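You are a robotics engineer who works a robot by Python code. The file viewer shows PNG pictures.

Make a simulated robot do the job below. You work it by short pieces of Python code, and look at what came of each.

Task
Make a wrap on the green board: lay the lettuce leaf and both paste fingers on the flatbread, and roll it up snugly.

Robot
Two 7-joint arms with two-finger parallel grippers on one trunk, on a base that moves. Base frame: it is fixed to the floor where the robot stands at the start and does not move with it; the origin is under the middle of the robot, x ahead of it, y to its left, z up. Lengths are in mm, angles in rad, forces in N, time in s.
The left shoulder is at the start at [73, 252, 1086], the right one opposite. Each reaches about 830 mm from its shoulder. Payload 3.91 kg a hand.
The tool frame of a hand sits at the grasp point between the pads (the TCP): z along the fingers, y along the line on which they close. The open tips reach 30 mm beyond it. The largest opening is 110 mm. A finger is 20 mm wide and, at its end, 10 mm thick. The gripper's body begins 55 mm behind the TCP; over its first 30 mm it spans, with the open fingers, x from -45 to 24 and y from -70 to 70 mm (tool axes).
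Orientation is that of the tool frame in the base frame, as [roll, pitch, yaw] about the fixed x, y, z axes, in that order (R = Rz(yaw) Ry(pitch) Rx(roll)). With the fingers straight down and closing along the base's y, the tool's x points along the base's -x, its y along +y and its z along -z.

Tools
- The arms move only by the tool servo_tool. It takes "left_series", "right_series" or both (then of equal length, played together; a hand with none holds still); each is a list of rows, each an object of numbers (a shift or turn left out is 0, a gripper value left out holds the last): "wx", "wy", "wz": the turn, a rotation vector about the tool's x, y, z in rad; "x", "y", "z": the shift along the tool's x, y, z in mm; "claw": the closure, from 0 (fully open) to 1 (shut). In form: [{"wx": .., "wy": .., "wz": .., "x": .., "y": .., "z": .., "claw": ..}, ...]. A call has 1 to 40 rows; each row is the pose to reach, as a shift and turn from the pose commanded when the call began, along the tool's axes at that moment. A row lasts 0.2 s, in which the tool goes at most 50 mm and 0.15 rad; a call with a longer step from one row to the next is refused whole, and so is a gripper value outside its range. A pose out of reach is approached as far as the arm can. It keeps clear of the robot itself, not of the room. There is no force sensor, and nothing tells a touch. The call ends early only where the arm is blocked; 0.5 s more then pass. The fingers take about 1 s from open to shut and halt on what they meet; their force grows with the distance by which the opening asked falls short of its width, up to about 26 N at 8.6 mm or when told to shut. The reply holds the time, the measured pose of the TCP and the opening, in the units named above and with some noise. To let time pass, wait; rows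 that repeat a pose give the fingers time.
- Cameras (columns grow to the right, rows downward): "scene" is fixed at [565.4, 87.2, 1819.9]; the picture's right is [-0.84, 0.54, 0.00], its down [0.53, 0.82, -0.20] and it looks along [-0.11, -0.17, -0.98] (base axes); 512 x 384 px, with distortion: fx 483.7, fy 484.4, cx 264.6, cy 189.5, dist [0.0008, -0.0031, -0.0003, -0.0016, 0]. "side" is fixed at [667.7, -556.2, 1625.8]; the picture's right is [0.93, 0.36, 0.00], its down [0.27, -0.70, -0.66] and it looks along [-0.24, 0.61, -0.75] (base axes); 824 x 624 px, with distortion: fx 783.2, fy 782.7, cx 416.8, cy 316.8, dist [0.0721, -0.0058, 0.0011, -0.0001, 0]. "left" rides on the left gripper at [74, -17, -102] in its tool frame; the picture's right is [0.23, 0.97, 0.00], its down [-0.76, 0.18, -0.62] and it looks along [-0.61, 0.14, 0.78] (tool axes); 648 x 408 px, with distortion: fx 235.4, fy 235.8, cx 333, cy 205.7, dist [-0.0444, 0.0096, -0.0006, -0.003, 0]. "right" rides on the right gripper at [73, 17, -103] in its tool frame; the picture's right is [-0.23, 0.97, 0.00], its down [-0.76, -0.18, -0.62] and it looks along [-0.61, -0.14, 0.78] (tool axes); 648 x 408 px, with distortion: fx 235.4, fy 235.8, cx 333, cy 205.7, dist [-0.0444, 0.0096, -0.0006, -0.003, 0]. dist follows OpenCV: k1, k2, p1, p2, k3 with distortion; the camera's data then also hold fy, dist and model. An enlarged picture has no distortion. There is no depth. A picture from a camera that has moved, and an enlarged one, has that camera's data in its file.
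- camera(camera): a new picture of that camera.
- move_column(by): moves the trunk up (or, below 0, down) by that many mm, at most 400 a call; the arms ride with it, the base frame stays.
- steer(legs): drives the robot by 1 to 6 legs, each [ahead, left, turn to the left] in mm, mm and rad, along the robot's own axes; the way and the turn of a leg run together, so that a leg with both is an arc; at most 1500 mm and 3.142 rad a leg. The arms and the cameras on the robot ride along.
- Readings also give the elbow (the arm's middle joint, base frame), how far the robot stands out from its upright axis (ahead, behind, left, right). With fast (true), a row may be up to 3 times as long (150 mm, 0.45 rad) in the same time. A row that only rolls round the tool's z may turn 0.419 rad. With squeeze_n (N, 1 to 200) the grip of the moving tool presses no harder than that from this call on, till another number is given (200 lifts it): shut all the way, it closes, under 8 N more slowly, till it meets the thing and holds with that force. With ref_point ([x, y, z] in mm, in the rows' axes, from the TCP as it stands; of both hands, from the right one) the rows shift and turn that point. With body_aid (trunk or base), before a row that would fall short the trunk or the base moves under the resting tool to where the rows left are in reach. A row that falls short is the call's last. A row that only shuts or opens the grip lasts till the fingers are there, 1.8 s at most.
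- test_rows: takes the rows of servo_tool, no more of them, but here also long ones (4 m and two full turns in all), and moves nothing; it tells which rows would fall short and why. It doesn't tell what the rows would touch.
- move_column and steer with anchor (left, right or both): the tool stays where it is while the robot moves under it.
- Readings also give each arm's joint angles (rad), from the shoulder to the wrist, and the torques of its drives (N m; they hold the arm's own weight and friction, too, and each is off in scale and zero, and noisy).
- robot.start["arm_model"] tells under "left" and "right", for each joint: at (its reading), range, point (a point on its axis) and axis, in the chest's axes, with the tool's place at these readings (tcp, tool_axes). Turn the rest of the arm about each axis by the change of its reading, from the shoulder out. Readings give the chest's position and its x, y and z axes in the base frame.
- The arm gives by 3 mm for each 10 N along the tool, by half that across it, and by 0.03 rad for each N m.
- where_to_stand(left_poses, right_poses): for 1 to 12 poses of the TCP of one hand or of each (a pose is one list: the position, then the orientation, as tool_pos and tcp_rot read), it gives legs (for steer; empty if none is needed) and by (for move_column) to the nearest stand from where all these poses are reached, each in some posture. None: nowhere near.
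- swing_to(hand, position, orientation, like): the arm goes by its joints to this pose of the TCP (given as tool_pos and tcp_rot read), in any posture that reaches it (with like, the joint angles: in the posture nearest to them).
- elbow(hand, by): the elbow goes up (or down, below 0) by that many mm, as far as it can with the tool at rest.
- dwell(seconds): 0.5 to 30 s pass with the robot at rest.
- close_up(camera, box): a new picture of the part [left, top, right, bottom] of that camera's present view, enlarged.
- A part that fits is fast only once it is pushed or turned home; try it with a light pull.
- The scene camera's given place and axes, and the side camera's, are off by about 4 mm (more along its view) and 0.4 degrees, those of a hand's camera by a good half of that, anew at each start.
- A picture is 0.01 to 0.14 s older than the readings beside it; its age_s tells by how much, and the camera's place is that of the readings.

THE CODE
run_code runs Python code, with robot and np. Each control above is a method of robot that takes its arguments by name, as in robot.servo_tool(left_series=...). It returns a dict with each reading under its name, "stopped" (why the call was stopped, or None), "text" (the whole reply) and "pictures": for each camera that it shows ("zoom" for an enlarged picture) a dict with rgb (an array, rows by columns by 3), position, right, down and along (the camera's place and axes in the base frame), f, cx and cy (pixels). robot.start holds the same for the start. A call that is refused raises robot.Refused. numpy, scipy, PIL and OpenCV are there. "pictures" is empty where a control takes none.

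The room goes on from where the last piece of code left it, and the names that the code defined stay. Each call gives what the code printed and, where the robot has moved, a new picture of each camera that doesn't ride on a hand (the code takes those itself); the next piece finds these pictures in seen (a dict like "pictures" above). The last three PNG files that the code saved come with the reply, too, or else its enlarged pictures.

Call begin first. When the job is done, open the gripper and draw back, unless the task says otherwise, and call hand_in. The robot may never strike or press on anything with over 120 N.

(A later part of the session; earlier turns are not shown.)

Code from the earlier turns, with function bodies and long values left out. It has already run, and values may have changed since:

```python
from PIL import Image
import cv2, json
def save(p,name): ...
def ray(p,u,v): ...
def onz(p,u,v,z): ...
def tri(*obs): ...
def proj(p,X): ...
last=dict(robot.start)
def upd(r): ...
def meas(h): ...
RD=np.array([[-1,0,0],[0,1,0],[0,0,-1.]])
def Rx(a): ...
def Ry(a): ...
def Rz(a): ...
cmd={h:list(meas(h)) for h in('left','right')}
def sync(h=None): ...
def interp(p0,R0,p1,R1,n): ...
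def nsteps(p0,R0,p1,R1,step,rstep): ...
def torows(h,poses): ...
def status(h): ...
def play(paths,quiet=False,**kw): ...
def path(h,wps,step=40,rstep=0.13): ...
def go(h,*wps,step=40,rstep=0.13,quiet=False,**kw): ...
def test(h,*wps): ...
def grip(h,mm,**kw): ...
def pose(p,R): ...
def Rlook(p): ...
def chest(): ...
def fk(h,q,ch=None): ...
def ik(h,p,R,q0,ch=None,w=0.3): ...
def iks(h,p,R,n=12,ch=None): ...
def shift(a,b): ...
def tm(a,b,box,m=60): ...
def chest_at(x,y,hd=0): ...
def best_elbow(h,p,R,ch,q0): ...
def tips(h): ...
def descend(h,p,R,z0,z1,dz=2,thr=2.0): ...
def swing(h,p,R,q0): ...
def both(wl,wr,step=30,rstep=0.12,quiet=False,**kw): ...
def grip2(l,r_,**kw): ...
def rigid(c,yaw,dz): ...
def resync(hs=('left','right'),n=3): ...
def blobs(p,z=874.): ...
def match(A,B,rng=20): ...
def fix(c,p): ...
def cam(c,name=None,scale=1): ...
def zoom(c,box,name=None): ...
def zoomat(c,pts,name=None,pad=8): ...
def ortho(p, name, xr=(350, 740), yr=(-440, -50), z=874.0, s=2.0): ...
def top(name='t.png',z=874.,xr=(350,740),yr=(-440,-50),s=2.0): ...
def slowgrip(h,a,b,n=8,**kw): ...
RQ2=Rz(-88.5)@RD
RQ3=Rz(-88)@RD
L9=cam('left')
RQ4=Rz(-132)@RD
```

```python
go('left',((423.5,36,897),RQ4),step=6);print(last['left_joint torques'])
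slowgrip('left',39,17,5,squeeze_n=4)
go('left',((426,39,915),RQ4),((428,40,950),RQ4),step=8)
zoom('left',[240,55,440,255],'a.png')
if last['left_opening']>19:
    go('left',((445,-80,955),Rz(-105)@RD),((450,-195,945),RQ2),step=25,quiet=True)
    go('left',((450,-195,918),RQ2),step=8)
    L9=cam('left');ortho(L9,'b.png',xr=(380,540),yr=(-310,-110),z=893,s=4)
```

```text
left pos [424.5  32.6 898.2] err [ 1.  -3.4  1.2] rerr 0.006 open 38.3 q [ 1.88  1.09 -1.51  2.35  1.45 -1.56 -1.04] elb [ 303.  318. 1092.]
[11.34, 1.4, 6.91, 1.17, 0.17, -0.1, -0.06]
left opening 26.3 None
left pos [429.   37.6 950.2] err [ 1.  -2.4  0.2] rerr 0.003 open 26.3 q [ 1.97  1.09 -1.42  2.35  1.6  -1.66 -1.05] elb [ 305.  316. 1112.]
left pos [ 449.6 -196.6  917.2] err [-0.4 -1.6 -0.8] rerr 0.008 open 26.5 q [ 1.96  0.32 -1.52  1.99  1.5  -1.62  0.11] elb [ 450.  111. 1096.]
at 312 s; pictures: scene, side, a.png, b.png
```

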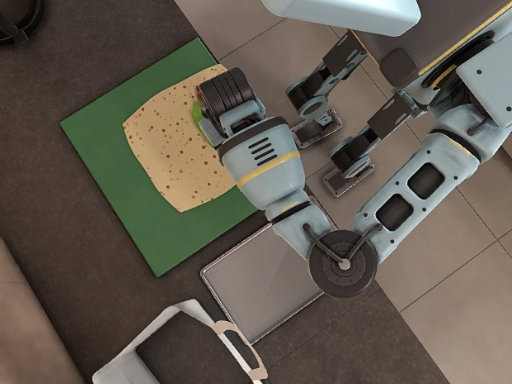

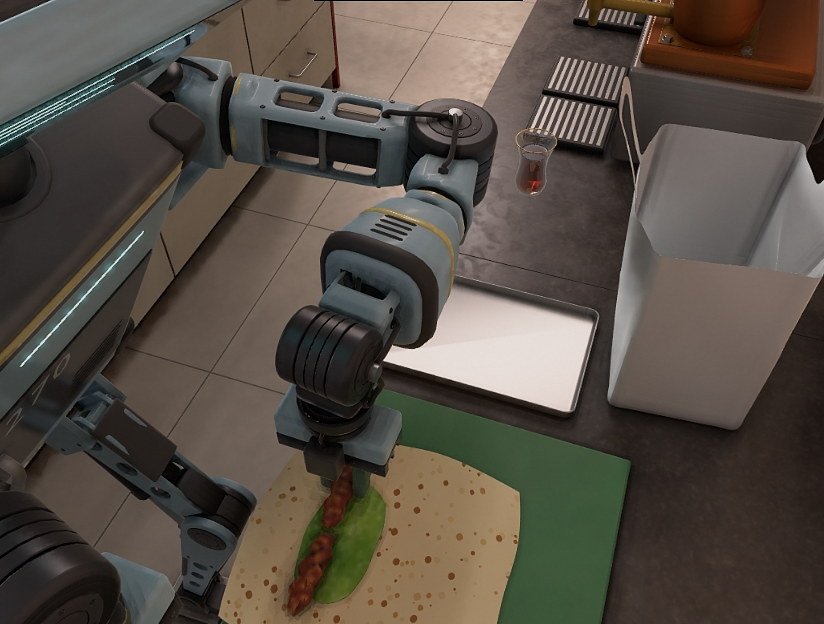

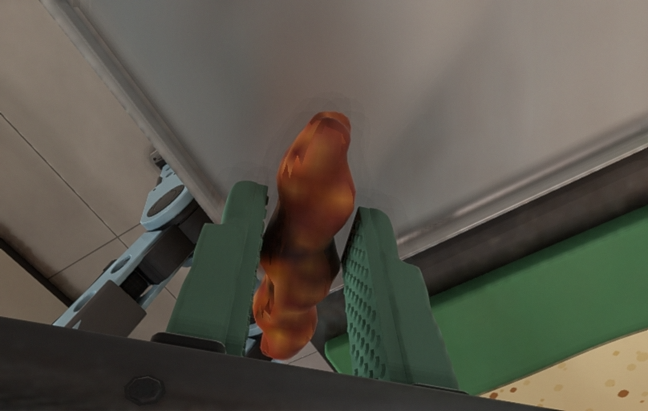

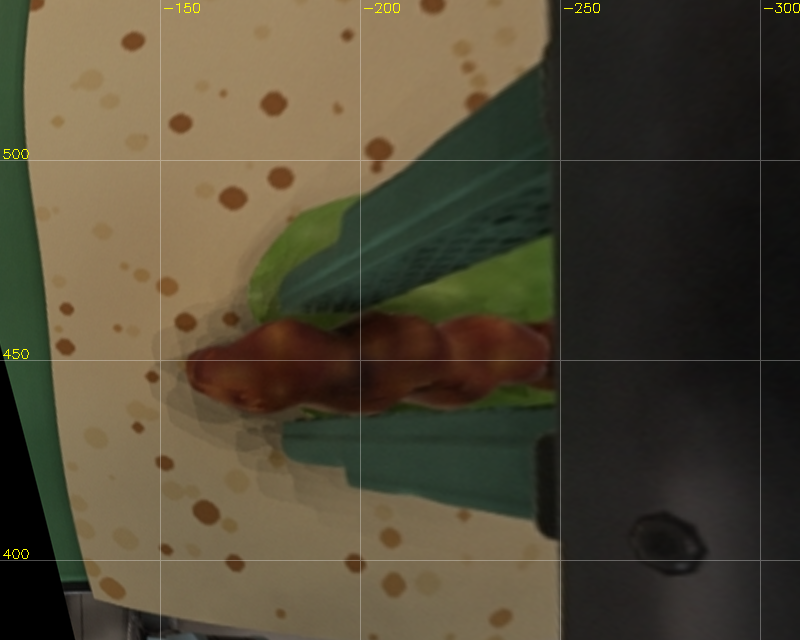

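```python
go('left',((450.5,-193.5,909),RQ2),step=3);print(last['left_joint torques'])
slowgrip('left',26,42,4)
go('left',((450,-193,960),RQ2),step=12,quiet=True)
go('left',((440,-50,1000),Rz(-45)@RD),((430,20,1050),RD),quiet=True)
top('b.png',xr=(330,720),z=885);zoom('side',[200,420,460,624],'a.png')
```

```text
left pos [ 451.  -196.6  908.9] err [ 0.5 -3.1 -0.1] rerr 0.007 open 26.5 q [ 1.95  0.32 -1.54  1.98  1.48 -1.61  0.11] elb [ 447.  117. 1088.]
[16.85, 0.54, 7.81, 0.97, 0.11, -0.01, -0.18]
left opening 41.7 None
at 319 s; pictures: scene, side, b.png, a.png
```

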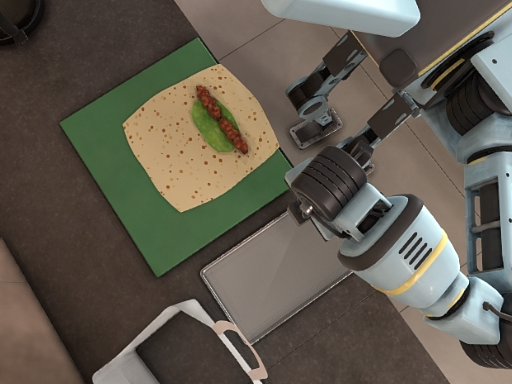

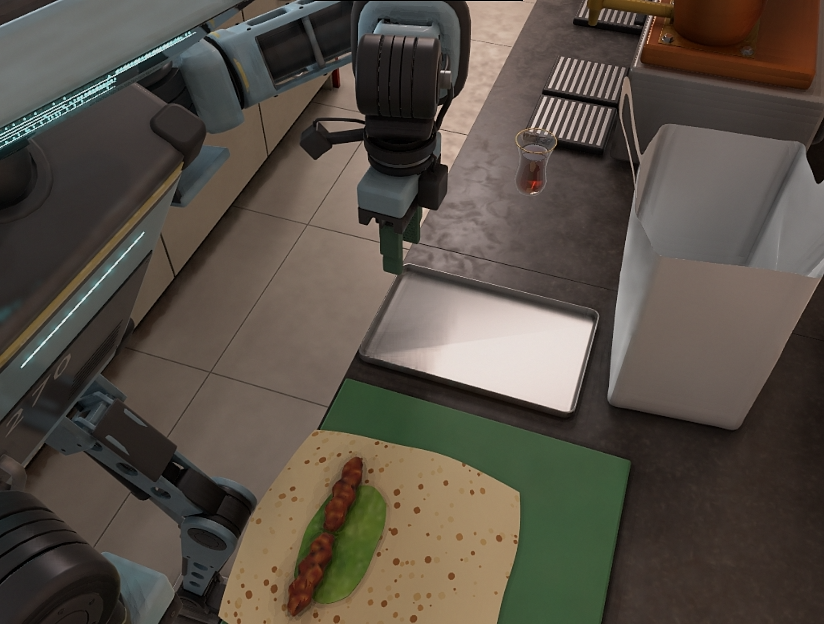

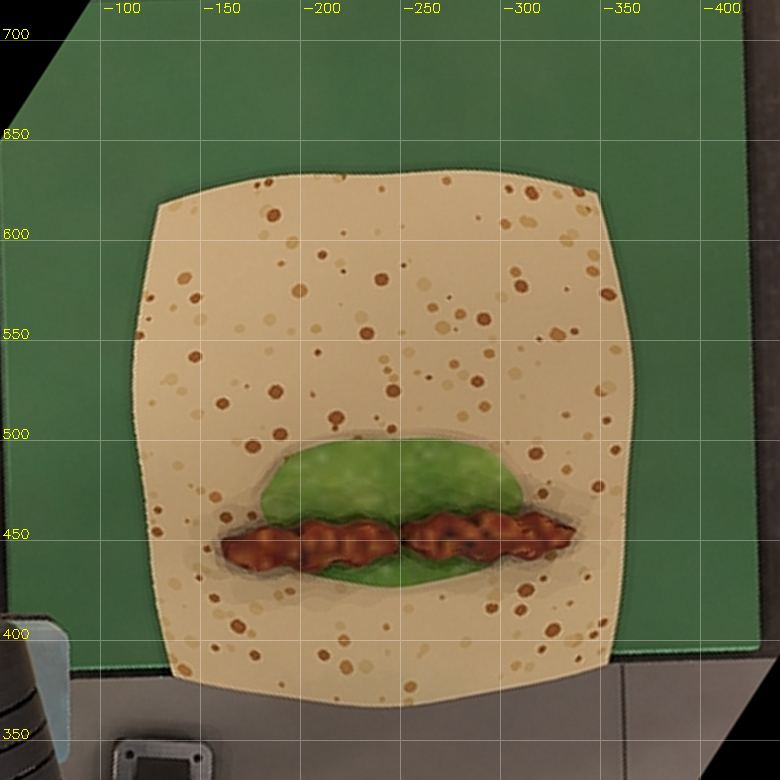

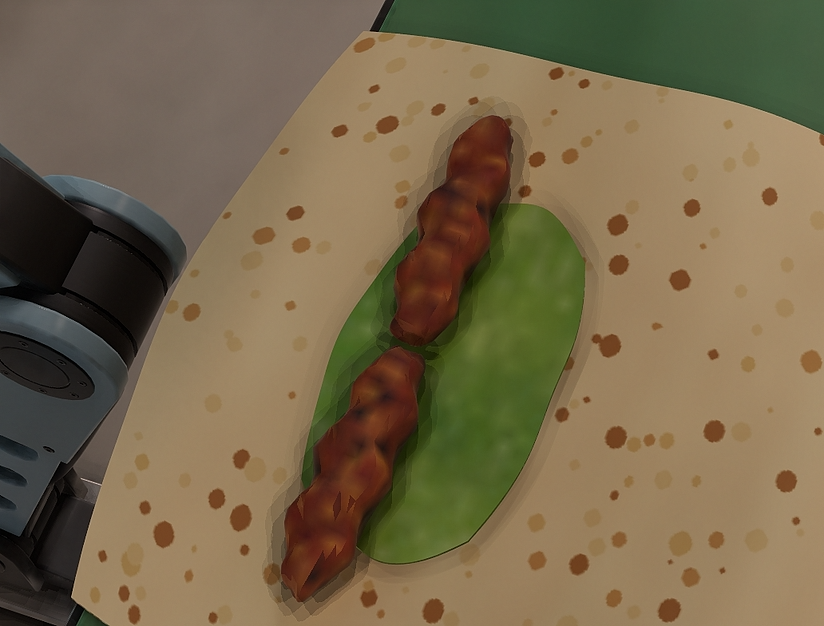

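```python
r=upd(robot.steer(legs=[[-100,-28,0]]));print(r['stopped'],r['robot x, y, heading'],r['chest position']);sync()
RV=Rz(91.5)@Ry(-55)@RD
o=iks('right',(440,-430,915),RV)
print(meas('right')[0]);
```

```text
None [-42.2, -243.6, -0.0] [7.1, -244.7, 1131.9]
0.69 [ 1.17  0.89 -0.67  1.83  1.89 -1.25 -1.  ] [ 185. -743.  964.]
0.69 [ 1.19  0.9  -0.7   1.83  1.9  -1.23 -1.  ] [ 186. -746.  969.]
0.69 [ 1.27  0.95 -0.82  1.83 -1.18  1.16  2.11] [ 189. -755.  987.]
0.69 [ 1.33  0.98 -0.91  1.83 -1.13  1.12  2.09] [ 191. -760. 1000.]
0.69 [ 1.74  1.07 -1.45  1.83 -0.88  0.91  1.94] [ 203. -774. 1066.]
0.64 [ 1.08  0.79 -0.5   1.83  1.79 -1.37 -0.96] [ 183. -723.  934.]
0.39 [ 0.97  0.57 -0.23  1.83  1.61 -1.62 -0.93] [ 182. -671.  885.]
0.0 [ 0.94  0.21  0.09  1.83  1.32 -2.01 -0.97] [ 194. -568.  843.]
0.0 [ 0.94  0.21  0.09  1.83  1.32 -2.01 -0.97] [ 194. -568.  843.]
0.0 [ 2.46 -0.4   2.43  1.83  1.63  1.75  0.29] [ 323. -384. 1224.]
[ 330.1 -508.3 1066. ]
at 320 s; pictures: scene, side
```

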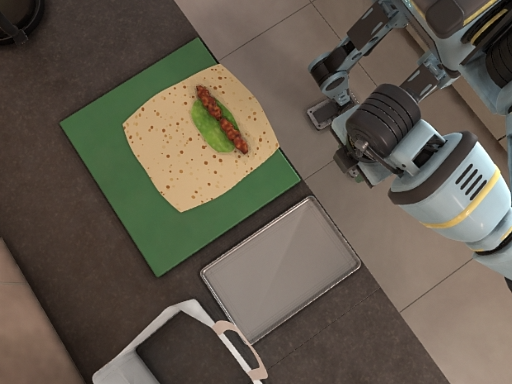

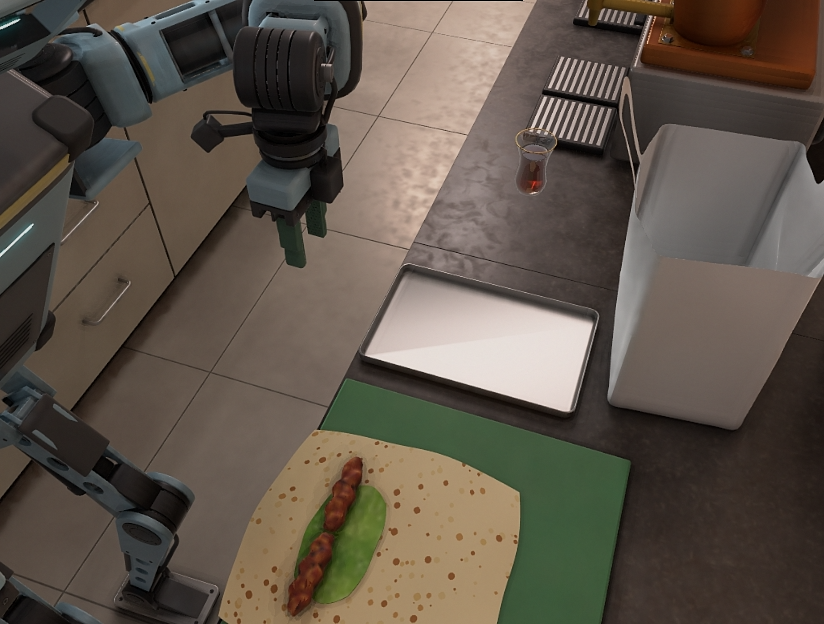

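```python
for p,R,q0 in [((380,-430,1120),RV,[1.9,1.1,-1.5,2.0,2.2,-0.9,-1.1]),((400,-400,1150),Rz(60)@Ry(-80)@RD,[1.9,1.1,-1.5,2.0,1.5,-0.4,0]),((450,-430,1150),Rz(30)@Ry(-85)@RD,[1.9,1.1,-1.5,2.0,0.3,-0.4,1])]:
    if swing('right',p,R,q0): break
```

```text
[ 2.16  1.19 -1.35  2.05  2.4  -1.1  -0.79] 0.0 0.46
None
right pos [ 379.7 -430.  1119.8] err [-0.3  0.  -0.2] rerr 0.004 open 30.5 q [ 2.02  1.18 -1.21  2.05  2.34 -1.13 -0.75] elb [ 177. -790. 1136.]
at 327 s; pictures: scene, side
```

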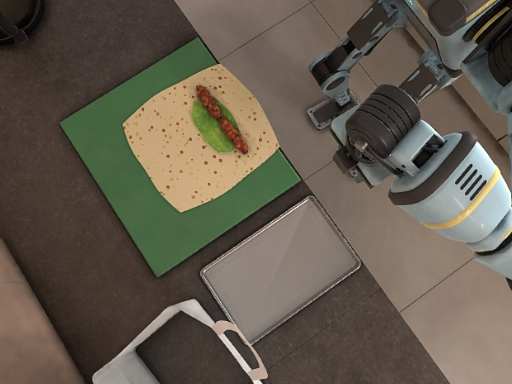

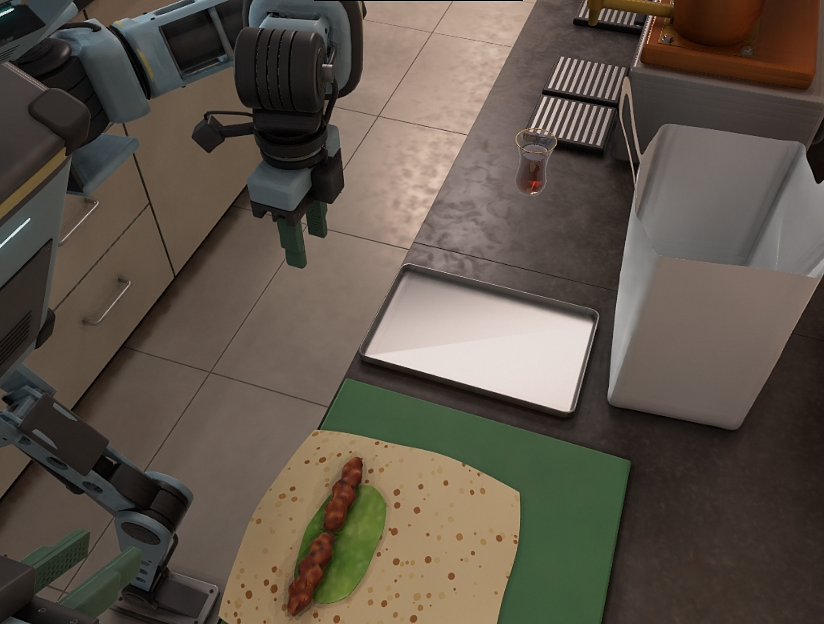

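```python
go('right',((430,-425,1000),RV,0),((430,-425,910),RV),step=25)
def remap_pts(p,P,shape):
    D=P-p['position'];c=np.stack([D@p['right'],D@p['down'],D@p['along']],1);x=c[:,0]/c[:,2];y=c[:,1]/c[:,2]
    if p.get('dist') is not None:
        k1,k2,p1,p2,k3=p['dist'];r2=x*x+y*y;k=1+k1*r2+k2*r2**2+k3*r2**3
        x,y=x*k+2*p1*x*y+p2*(r2+2*x*x),y*k+p1*(r2+2*y*y)+2*p2*x*y
    u=(x*p['f']+p['cx']).reshape(shape).astype(np.float32);v=(y*p.get('fy',p['f'])+p['cy']).reshape(shape).astype(np.float32)
    return cv2.remap(p['rgb'],u,v,cv2.INTER_CUBIC)
def xsec(c,name,xr=(350,520),zr=(845,950),y0=-345.,s=4.5,gain=1.0):
    p=zoomat(c,[(x,y0,z) for x in xr for z in zr],pad=0)
    H=int((zr[1]-zr[0])*s);Wd=int((xr[1]-xr[0])*s)
    ZZ,XX=np.meshgrid(zr[1]-(np.arange(H)+.5)/s,xr[0]+(np.arange(Wd)+.5)/s,indexing='ij')
    im=remap_pts(p,np.stack([XX,np.full_like(XX,y0),ZZ],-1).reshape(-1,3),(H,Wd))
    if gain!=1: im=np.clip(im*gain,0,255).astype(np.uint8)
    ov=im.copy()
    for gx in range(int(np.ceil(xr[0]/20))*20,int(xr[1]),20):
        c_=int((gx-xr[0])*s);cv2.line(ov,(c_,0),(c_,H),(255,255,255),1)
        for t in(im,ov): cv2.putText(t,str(gx),(c_+2,12),0,0.42,(255,255,0),1)
    for gz in range(int(np.ceil(zr[0]/20))*20,int(zr[1]),20):
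        r_=int((zr[1]-gz)*s);cv2.line(ov,(0,r_),(Wd,r_),(255,255,255),1)
        for t in(im,ov): cv2.putText(t,str(gz),(2,r_-2),0,0.42,(255,255,0),1)
    im=cv2.addWeighted(im,0.8,ov,0.2,0)
    if name: Image.fromarray(im).save(name)
    return im
xsec('right','a.png')
cam('right','b.png');
```

```text
right pos [ 429.8 -426.3  907.3] err [-0.2 -1.3 -2.7] rerr 0.001 open 109.5 q [ 1.61  1.07 -1.36  1.86  2.19 -0.9  -1.18] elb [ 196. -775. 1056.]
at 330 s; pictures: scene, side, a.png, b.png
```

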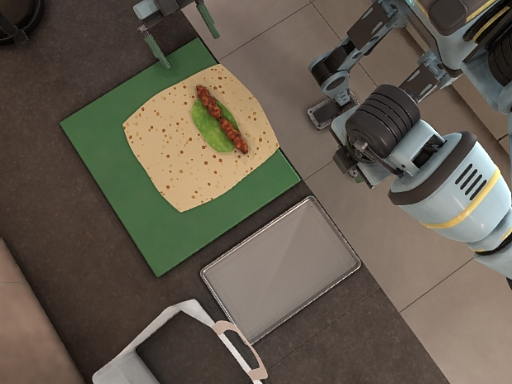

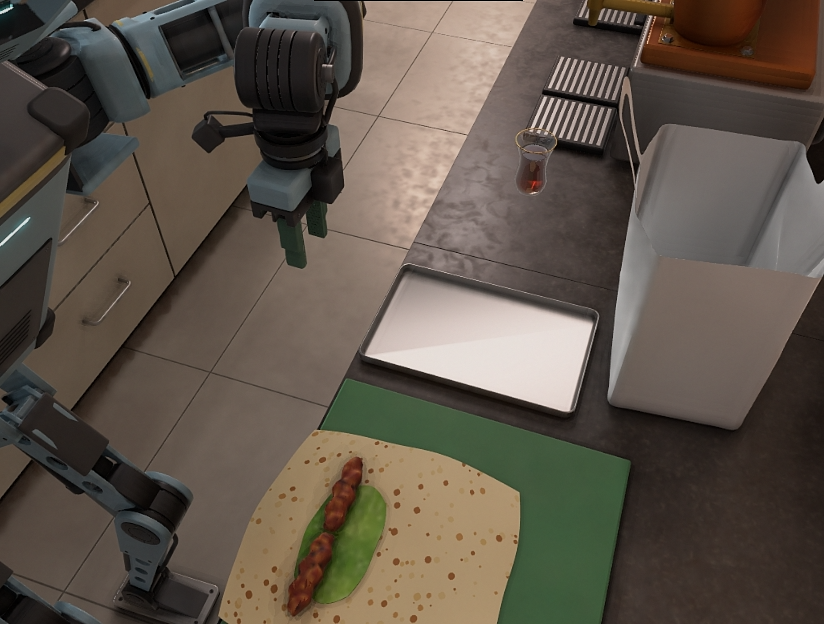

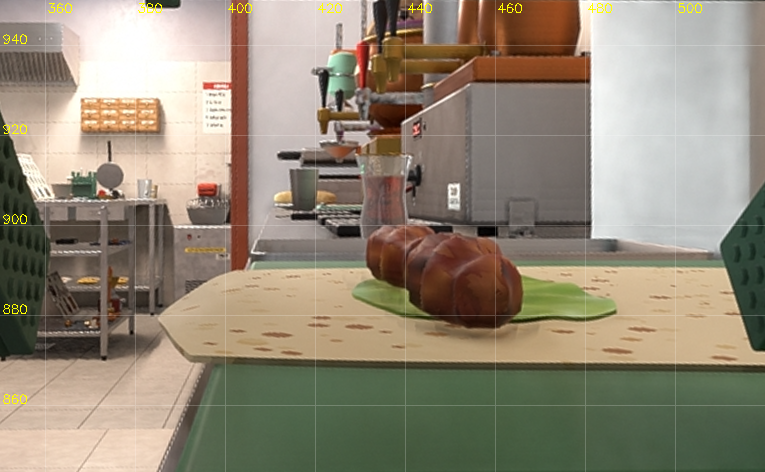

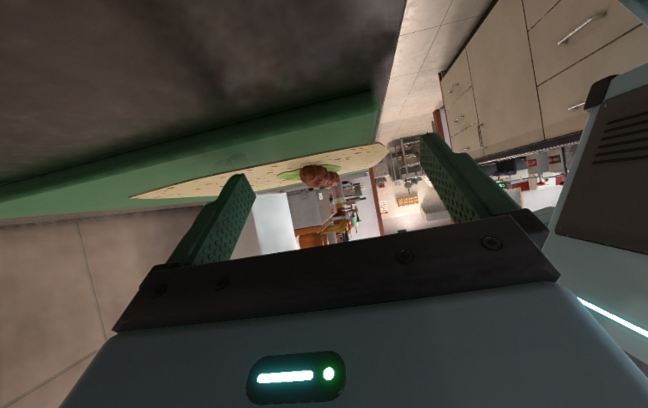

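```python
SG={'left':1,'right':-1}
def Rgrip(h,th,psi=30):
    s=SG[h];c,n=np.cos(np.radians(psi)),np.sin(np.radians(psi))
    x=np.array([n,s*c,0]);z=np.array([c,-s*n,0]);return Rz(1.5)@Ry(th)@np.stack([x,np.cross(z,x),z],1)
def atE(h,E,th,psi=30,c=None):
    R=Rgrip(h,th,psi);return (np.array(E,float)-R@np.array([10,0,30.]),R,c)
YH={'left':-186,'right':-306};DX={'left':0,'right':3.2}
def arc(th,C=(448,891),r=18,L=62):
    t=np.radians(th);return C[0]-r*np.sin(t)-(L-r*t)*np.cos(t),C[1]-r*np.cos(t)+(L-r*t)*np.sin(t)
def simpath(h,poses,q0):
    q=np.array(q0)
    for P in poses:
        q,e,m=ik(h,P[0],P[1],q,w=2.0);print(h,P[0].round(),q.round(2),round(e,1),round(m,2),fk(h,q)[2][3].round())
for h in cmd:
    ps=[atE(h,(350,YH[h],960),30),atE(h,(350,YH[h],870),0)]+[atE(h,(arc(t)[0]+DX[h],YH[h],arc(t)[1]),min(t,125)) for t in (0,45,90,150)]+[atE(h,(485,YH[h],912),125)]
    simpath(h,ps,last[h+'_joint angles']);test(h,*[p[:2] for p in ps])
```

```text
left [ 323. -180.  975.] [ 2.16  0.54 -2.03  2.51  0.16 -1.31  0.5 ] 59.4 0.0 [ 322.  156. 1149.]
left [ 319. -180.  870.] [ 1.76  0.41 -2.47  2.34 -0.89 -1.77  0.43] 0.0 0.09 [ 316.  125. 1019.]
left [ 355. -180.  873.] [ 1.83  0.44 -2.44  2.29 -0.83 -1.67  0.5 ] 0.0 0.12 [ 320.  133. 1041.]
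left [ 379. -180.  934.] [ 2.32  0.63 -2.18  2.47  0.3  -0.99  0.61] 0.1 0.04 [ 300.  185. 1188.]
left [ 430. -180.  956.] [ 2.06  0.69 -1.61  1.93  1.74 -1.04 -0.35] 0.1 0.58 [ 299.  196. 1130.]
left [ 469. -179.  939.] [ 1.9   0.45 -1.49  1.29  2.22 -1.5  -0.58] 0.0 0.51 [ 333.  125. 1085.]
left [ 503. -179.  937.] [ 1.91  0.36 -1.49  1.07  2.22 -1.58 -0.68] 0.0 0.43 [ 342.   96. 1086.]
left hand would fall short: row 1, 2, 3, 4, 5 (row 1: joint 4 at its end (1 is at the shoulder); short by 129.0 mm and 1.431 rad; another posture of the arm reaches the last pose; with body_aid the robot looks for a place from which the rows are in reach)
right [ 323. -313.  975.] [ 1.08  0.62 -0.96  2.51  0.29 -1.27 -0.54] 60.6 0.0 [ 200. -669.  904.]
right [ 319. -313.  870.] [ 0.7   0.79 -1.29  2.35 -1.12 -0.83 -0.06] 0.1 0.16 [  87. -713.  883.]
right [ 358. -313.  873.] [ 0.78  0.77 -1.25  2.29 -1.01 -0.79 -0.06] 0.0 0.22 [ 111. -709.  886.]
right [ 383. -313.  934.] [ 1.33  0.76 -1.14  2.46  0.51 -1.24 -0.29] 0.1 0.05 [ 228. -705.  967.]
right [ 433. -312.  956.] [ 1.51  0.54 -0.9   1.9   1.44 -1.56 -0.42] 0.0 0.44 [ 289. -646.  992.]
right [ 473. -312.  939.] [ 1.58  0.3  -0.88  1.24  1.77 -1.87 -0.49] 0.0 0.13 [ 322. -573. 1000.]
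right [ 503. -312.  937.] [ 1.65  0.24 -0.9   1.04  1.74 -1.9  -0.61] 0.0 0.11 [ 334. -551. 1017.]
right hand would fall short: row 1, 2, 3, 4 (row 1: joint 4 at its end (1 is at the shoulder); short by 63.0 mm and 0.419 rad; another posture of the arm reaches the last pose; with body_aid the robot looks for a place from which the rows are in reach)
at 330 s; pictures: scene, side
```

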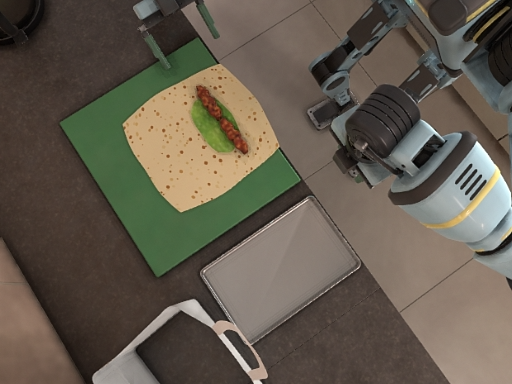

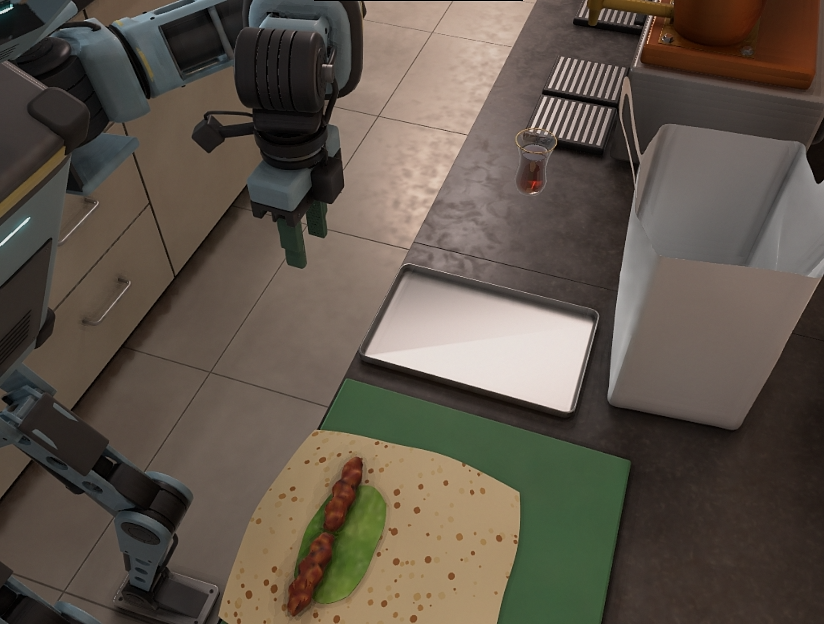

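```python
sdn=fix('side',seen['side'])
for uv in [(174,277),(336,87),(60,420)]: print('back cabinet',onz(sdn,*uv,0).round())
print(last['stands out'],last['robot x, y, heading'])
cpA,cRA=chest()
def simpath2(h,poses,q0,dx):
    q=np.array(q0);ch=(cpA+[dx,0,0],cRA)
    for P in poses:
        q,e,m=ik(h,P[0],P[1],q,ch,w=2.0);print(h,P[0].round(),q.round(2),round(e,1),round(m,2),fk(h,q,ch)[2][3].round())
h='left'
ps=[atE(h,(400,YH[h],980),70),atE(h,(375,YH[h],930),35),atE(h,(360,YH[h],900),10),atE(h,(360,YH[h],870),0)]+[atE(h,(arc(t)[0]+DX[h],YH[h],arc(t)[1]),min(t,120)) for t in (0,15,30,45,60,90,150)]+[atE(h,(485,YH[h],912),120)]
simpath2(h,ps,[1.6,0.8,-1.3,2,1.5,-1.2,0],-45)
```

```text
back cabinet [-549.  658.    0.]
back cabinet [-526. 1703.    0.]
back cabinet [-537.  144.    0.]
[541.0, 293.0, 584.0, 602.0] [-42.6, -243.7, -0.0]
left [ 389. -180. 1009.] [ 1.86  0.7  -1.24  2.12  1.32 -1.25 -0.24] 0.0 0.39 [ 247.  201. 1087.]
left [ 349. -180.  948.] [ 1.5   0.76 -1.38  2.47  0.25 -1.22 -0.1 ] 0.1 0.04 [204. 217. 999.]
left [ 329. -180.  905.] [ 1.24  0.77 -1.57  2.4  -0.62 -1.12 -0.04] 0.0 0.11 [156. 219. 941.]
left [ 329. -180.  870.] [ 1.15  0.75 -1.64  2.24 -0.99 -1.06  0.11] 0.0 0.27 [141. 214. 923.]
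left [ 355. -180.  873.] [ 1.2   0.74 -1.61  2.2  -0.94 -1.02  0.13] 0.0 0.32 [151. 211. 929.]
left [ 358. -180.  896.] [ 1.34  0.77 -1.59  2.34 -0.46 -1.08  0.02] 0.0 0.17 [176. 218. 961.]
left [ 366. -180.  917.] [ 1.51  0.77 -1.52  2.39  0.03 -1.11 -0.02] 0.0 0.13 [201. 219. 999.]
left [ 379. -180.  934.] [ 1.66  0.77 -1.45  2.33  0.52 -1.1  -0.07] 0.0 0.18 [ 220.  217. 1035.]
left [ 395. -180.  946.] [ 1.76  0.74 -1.38  2.19  0.97 -1.09 -0.19] 0.0 0.33 [ 234.  210. 1058.]
left [ 430. -180.  956.] [ 1.77  0.59 -1.22  1.74  1.6  -1.32 -0.46] 0.0 0.68 [ 262.  169. 1058.]
left [ 467. -179.  941.] [ 1.77  0.33 -1.16  1.1   1.91 -1.68 -0.62] 0.0 0.33 [ 292.   89. 1050.]
left [ 500. -179.  939.] [ 1.82  0.22 -1.18  0.83  1.9  -1.73 -0.76] 0.0 0.27 [ 303.   53. 1065.]
at 330 s; pictures: none, as the robot has not moved
```

```python
go('right',((430,-425,1000),RV),quiet=True)
r=upd(robot.steer(legs=[[-45,0,0]]));print(r['stopped'],r['robot x, y, heading'],r['chest position']);sync()
def W2(f): return [f('left')],[f('right')]
def seq(fs,**kw): return both([f('left') for f in fs],[f('right') for f in fs],**kw)
c16=1-18/110
ok=seq([lambda h:atE(h,(400,YH[h]+SG[h]*50,990),75,c=c16)],step=30)
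resync()
ok=ok and seq([lambda h:atE(h,(385,YH[h]+SG[h]*10,930),40),lambda h:atE(h,(362,YH[h],898),10),lambda h:atE(h,(358,YH[h],870),0)],step=20,rstep=0.08)
cam('left','a.png',1.5);cam('right','b.png',1.5);
```

```text
None [-85.4, -244.1, -0.001] [-36.5, -244.2, 1140.9]
left pos [ 392.5 -131.3 1017.8] err [ 0.7 -1.4 -2.1] rerr 0.002 open 17.3 q [ 1.91  0.84 -1.27  2.09  1.53 -1.21 -0.37] elb [ 222.  239. 1112.]
right pos [ 390.7 -360.9 1019.5] err [-1.5  1.6 -0.4] rerr 0.005 open 61.8 q [ 2.04  0.87 -1.42  2.08  1.62 -1.12 -0.45] elb [ 217. -732. 1137.]
left resync [ 0.6 -1.1 -1.9] 0.004
right resync [-2.5  1.5  1.3] 0.005
left pos [ 326.2 -179.9  872.6] err [-0.7  0.6  2.6] rerr 0.003 open 17.3 q [ 1.18  0.76 -1.68  2.26 -1.   -1.1   0.12] elb [147. 213. 931.]
right pos [ 328.1 -314.5  869.1] err [ 0.9 -1.4 -0.9] rerr 0.005 open 17.5 q [ 1.24  0.79 -1.72  2.25 -1.   -1.04  0.18] elb [ 153. -713.  942.]
at 341 s; pictures: scene, side, a.png, b.png
```

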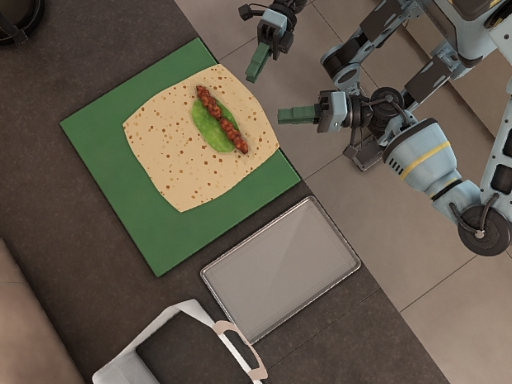

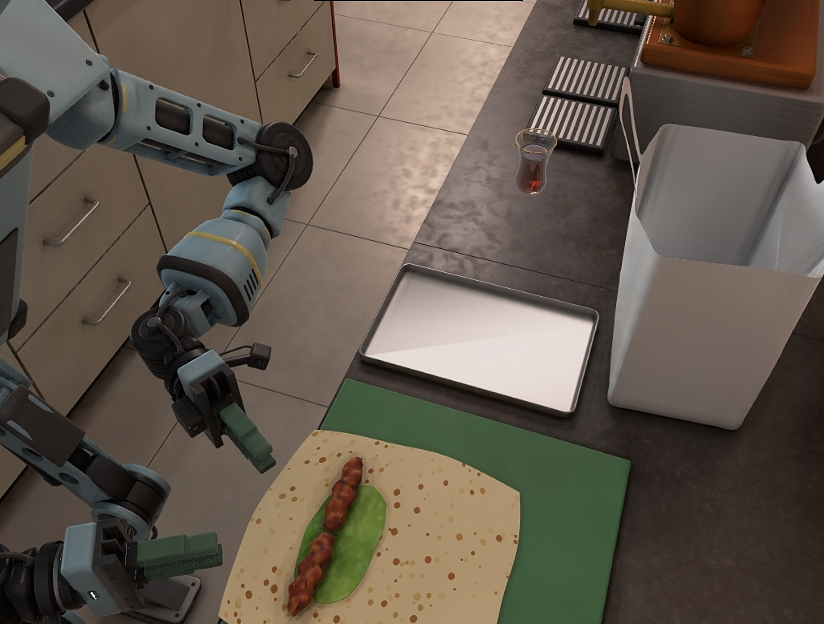

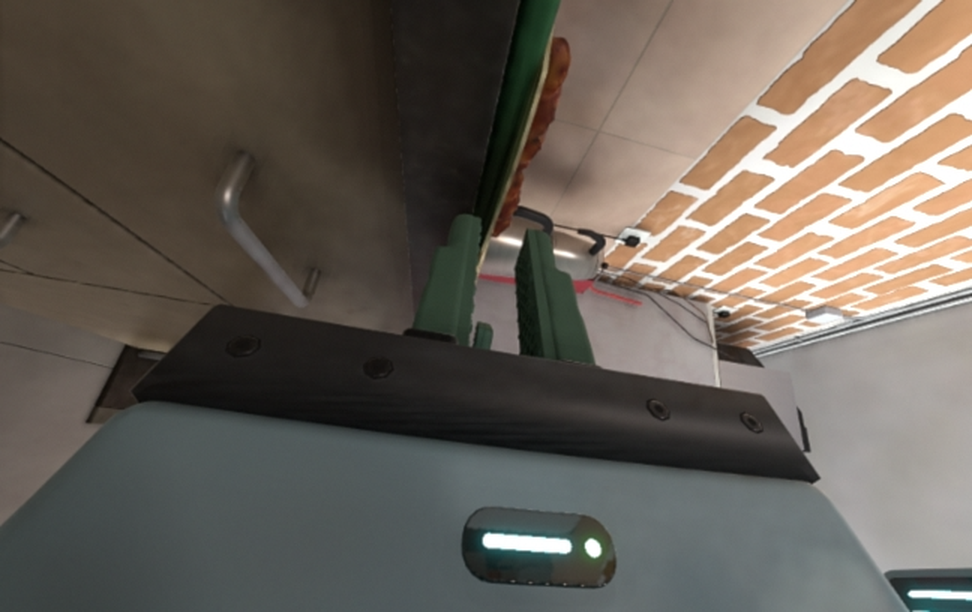

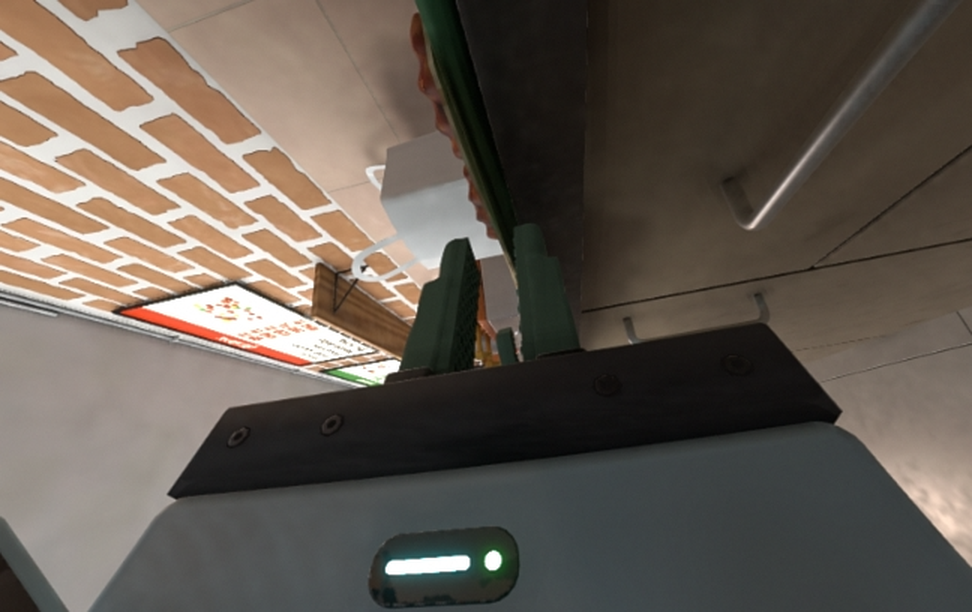

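```python
grip2(24,24,squeeze_n=10)
seq([lambda h:atE(h,(360,YH[h],866-(1.5 if h=='left' else -0.5)),0),lambda h:atE(h,(378+DX[h],YH[h],866-(1.5 if h=='left' else -0.5)),0)],step=5)
print(last['left_joint torques'],last['right_joint torques'])
def hz(h,name):
    box=[260,70,420,230]
    p=zoom(h,box);im=np.rot90(p['rgb'],1 if h=='left' else -1);Image.fromarray(np.ascontiguousarray(np.clip(im*1.5,0,255).astype(np.uint8))).save(name)
hz('left','a.png');hz('right','b.png')
top('c.png',xr=(330,480),yr=(-380,-110),s=3);
```

```text
open 24.3 23.7 None
left pos [ 347.  -179.3  865.4] err [0.1 1.2 0.9] rerr 0.003 open 24.3 q [ 1.22  0.75 -1.68  2.2  -0.98 -1.06  0.17] elb [156. 211. 934.]
right pos [ 351.  -314.4  865.3] err [ 0.6 -1.3 -1.2] rerr 0.002 open 23.7 q [ 1.27  0.78 -1.71  2.19 -0.99 -1.    0.23] elb [ 160. -708.  948.]
[10.58, 3.27, 5.76, 5.5, -0.73, -0.11, -0.03] [10.54, 2.69, 5.46, 5.42, -0.87, -0.36, -0.15]
at 344 s; pictures: scene, side, a.png, b.png, c.png
```

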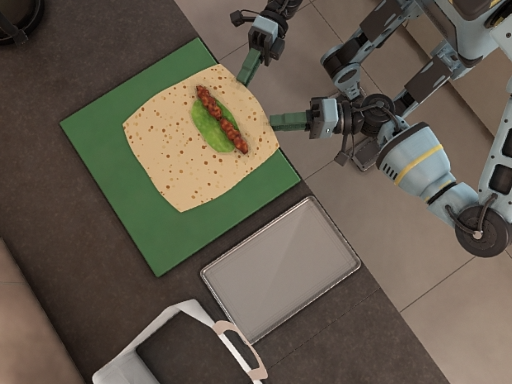

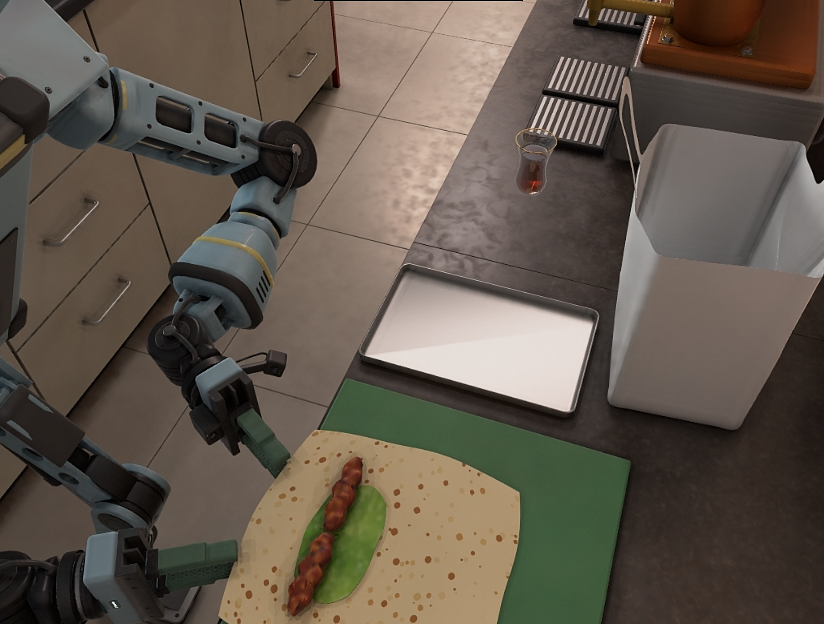

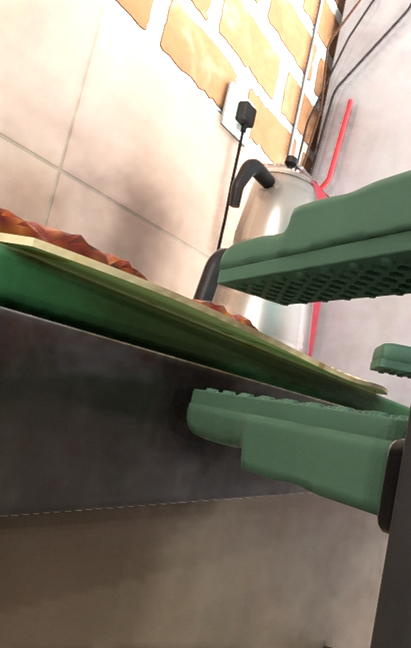

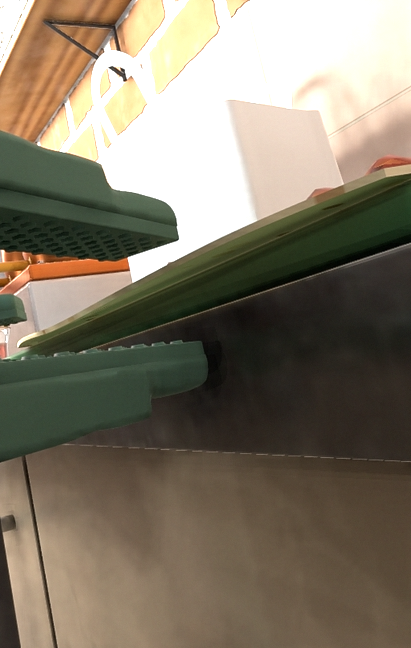

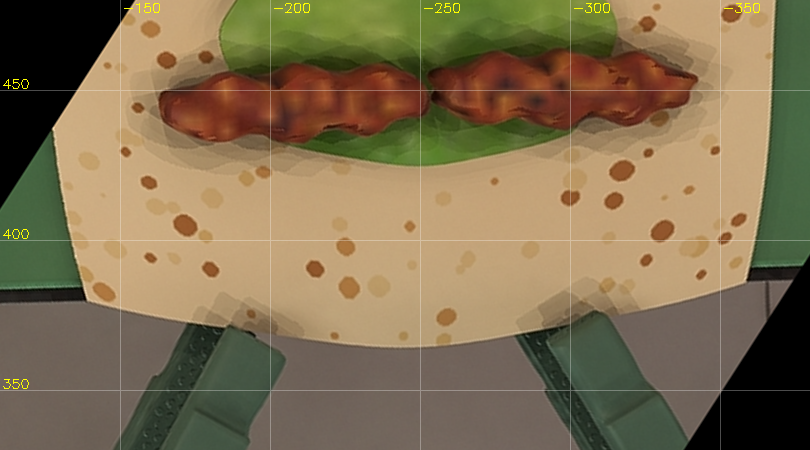

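```python
DZ={'left':-1.0,'right':1.0}
seq([lambda h:atE(h,(379+DX[h],YH[h],885+DZ[h]),0),lambda h:atE(h,(387+DX[h],YH[h],886+DZ[h]),0)],step=4)
print(last['left_joint torques'],last['right_joint torques'])
hz('left','a.png');hz('right','b.png')
top('c.png',xr=(330,480),yr=(-380,-110),s=3);
```

```text
left pos [ 356.  -178.6  886.1] err [0.1 1.9 1.1] rerr 0.003 open 24.3 q [ 1.25  0.76 -1.64  2.23 -0.91 -1.05  0.13] elb [164. 212. 940.]
right pos [ 360.2 -314.6  886.5] err [ 0.8 -1.5 -0.5] rerr 0.002 open 23.6 q [ 1.31  0.79 -1.68  2.22 -0.92 -0.99  0.18] elb [ 166. -715.  956.]
[11.1, 2.04, 5.66, 5.89, -0.7, -0.21, -0.06] [11.16, 2.13, 5.83, 5.02, -0.79, -0.22, -0.09]
at 346 s; pictures: scene, side, a.png, b.png, c.png
```

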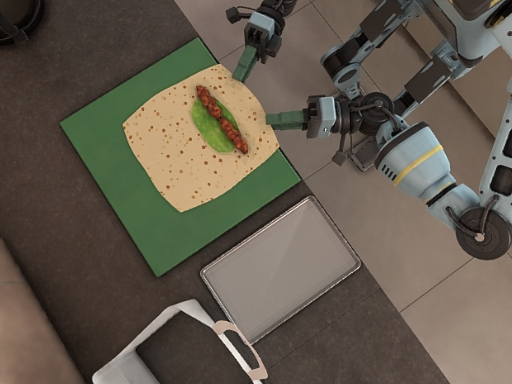

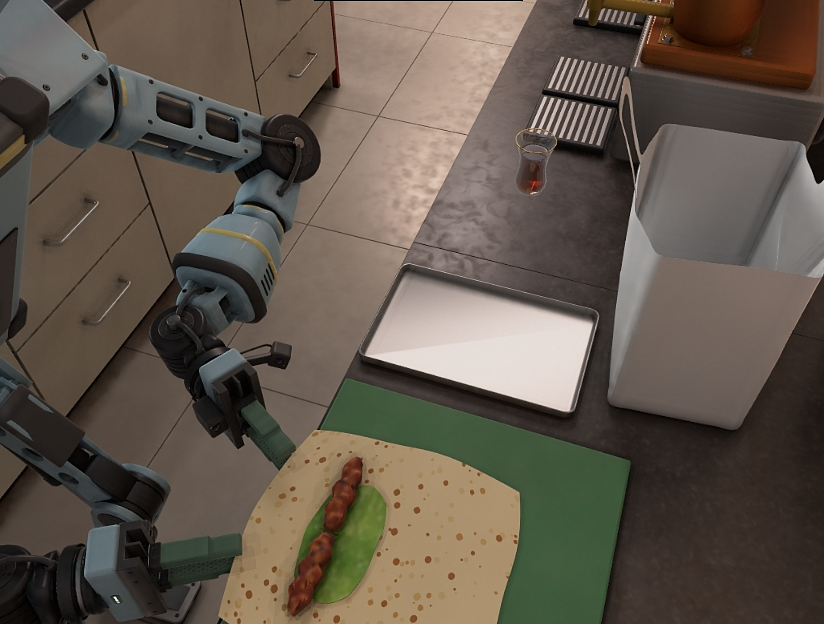

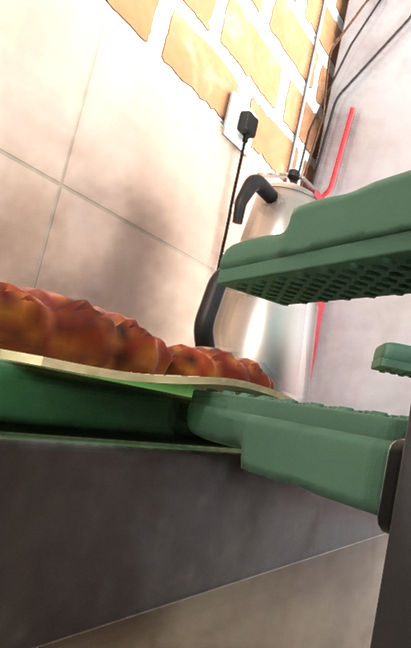

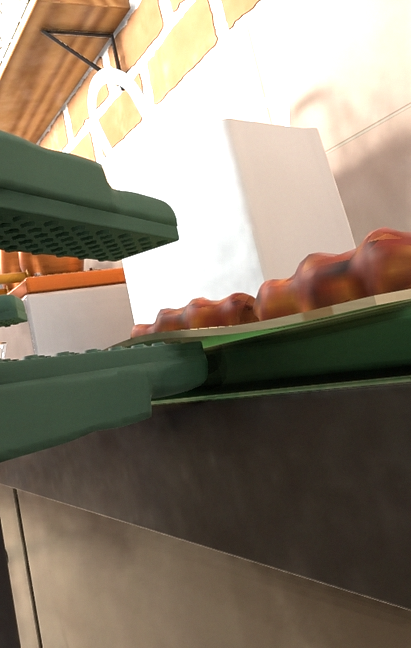

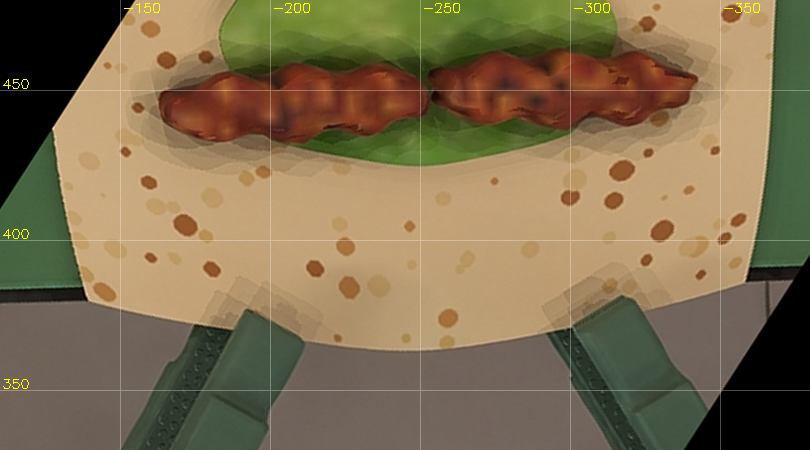

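```python
seq([lambda h:atE(h,(387.5+DX[h],YH[h],897+DZ[h]),0),lambda h:atE(h,(394+DX[h],YH[h],897+DZ[h]),0)],step=3)
hz('left','a.png')
grip2(0,0,squeeze_n=8)
seq([lambda h:atE(h,(396+DX[h],YH[h],893+DZ[h]),8)],step=3)
hz('right','b.png')
top('c.png',xr=(330,480),yr=(-380,-110),s=3);
```

```text
left pos [ 363.2 -180.5  898.2] err [ 0.3 -0.   2.2] rerr 0.003 open 24.3 q [ 1.3   0.76 -1.65  2.24 -0.86 -1.06  0.12] elb [168. 212. 947.]
right pos [ 367.4 -313.7  896.9] err [ 1.  -0.6 -1.1] rerr 0.002 open 23.6 q [ 1.35  0.79 -1.68  2.24 -0.87 -0.99  0.18] elb [ 174. -714.  960.]
open 1.9 1.8 None
left pos [ 364.6 -179.1  898.1] err [-0.6  1.4  1.8] rerr 0.005 open 1.8 q [ 1.34  0.77 -1.62  2.3  -0.64 -1.06  0.06] elb [178. 220. 960.]
right pos [ 369.7 -314.4  898. ] err [ 1.  -1.3 -0.3] rerr 0.003 open 1.8 q [ 1.39  0.8  -1.67  2.28 -0.65 -0.99  0.13] elb [ 182. -718.  972.]
at 350 s; pictures: scene, side, a.png, b.png, c.png
```

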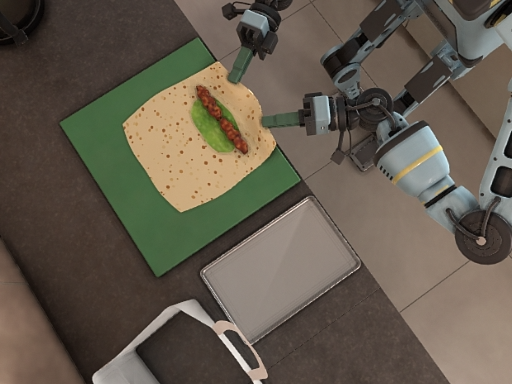

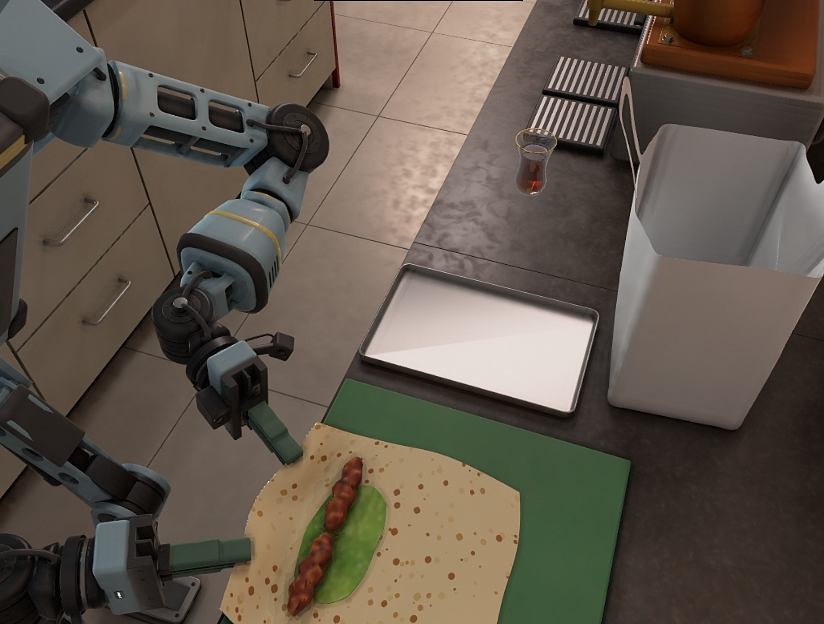

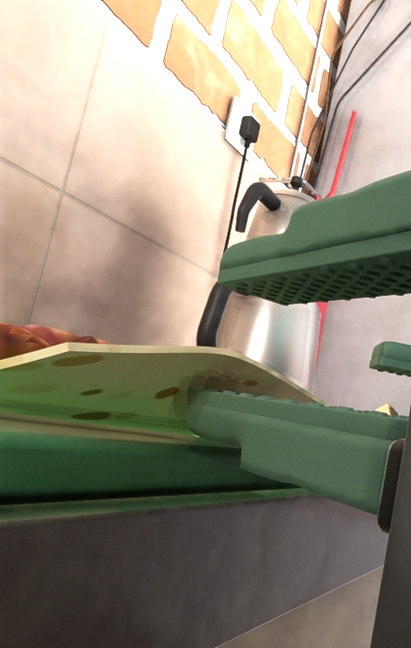

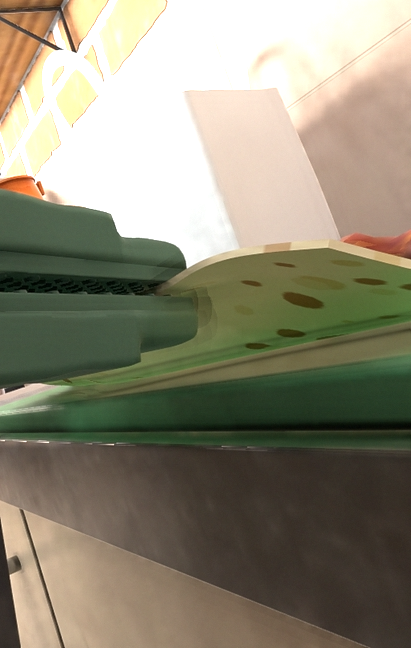

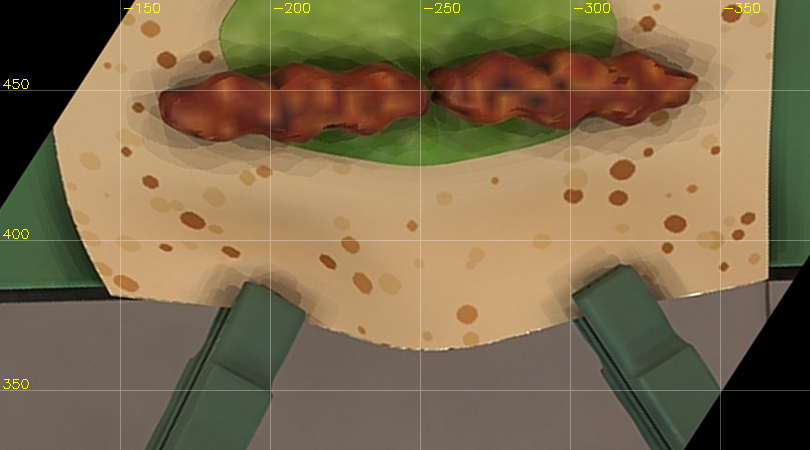

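```python
def Epath(pts,**kw): return seq([(lambda h,p=p:atE(h,(p[0]+DX[h],YH[h],p[1]+DZ[h]),p[2])) for p in pts],**kw)
Epath([(399,903,30),(404,911,45),(412,917,60),(421,921,75),(430,923,90)],step=6,rstep=0.07)
cam('right','b.png',1.5);zoom('side',[200,400,480,624],'a.png');print(last['left_opening'],last['right_opening'])
```

```text
left pos [ 429.6 -178.5  954.6] err [-0.2  1.2  1.6] rerr 0.003 open 1.8 q [ 1.87  0.62 -1.37  1.75  1.67 -1.22 -0.46] elb [ 263.  176. 1086.]
right pos [ 433.8 -314.2  953.4] err [ 0.4 -1.9 -1.6] rerr 0.005 open 1.8 q [ 2.    0.62 -1.54  1.71  1.8  -1.13 -0.56] elb [ 270. -666. 1116.]
1.8 1.8
at 355 s; pictures: scene, side, b.png, a.png
```

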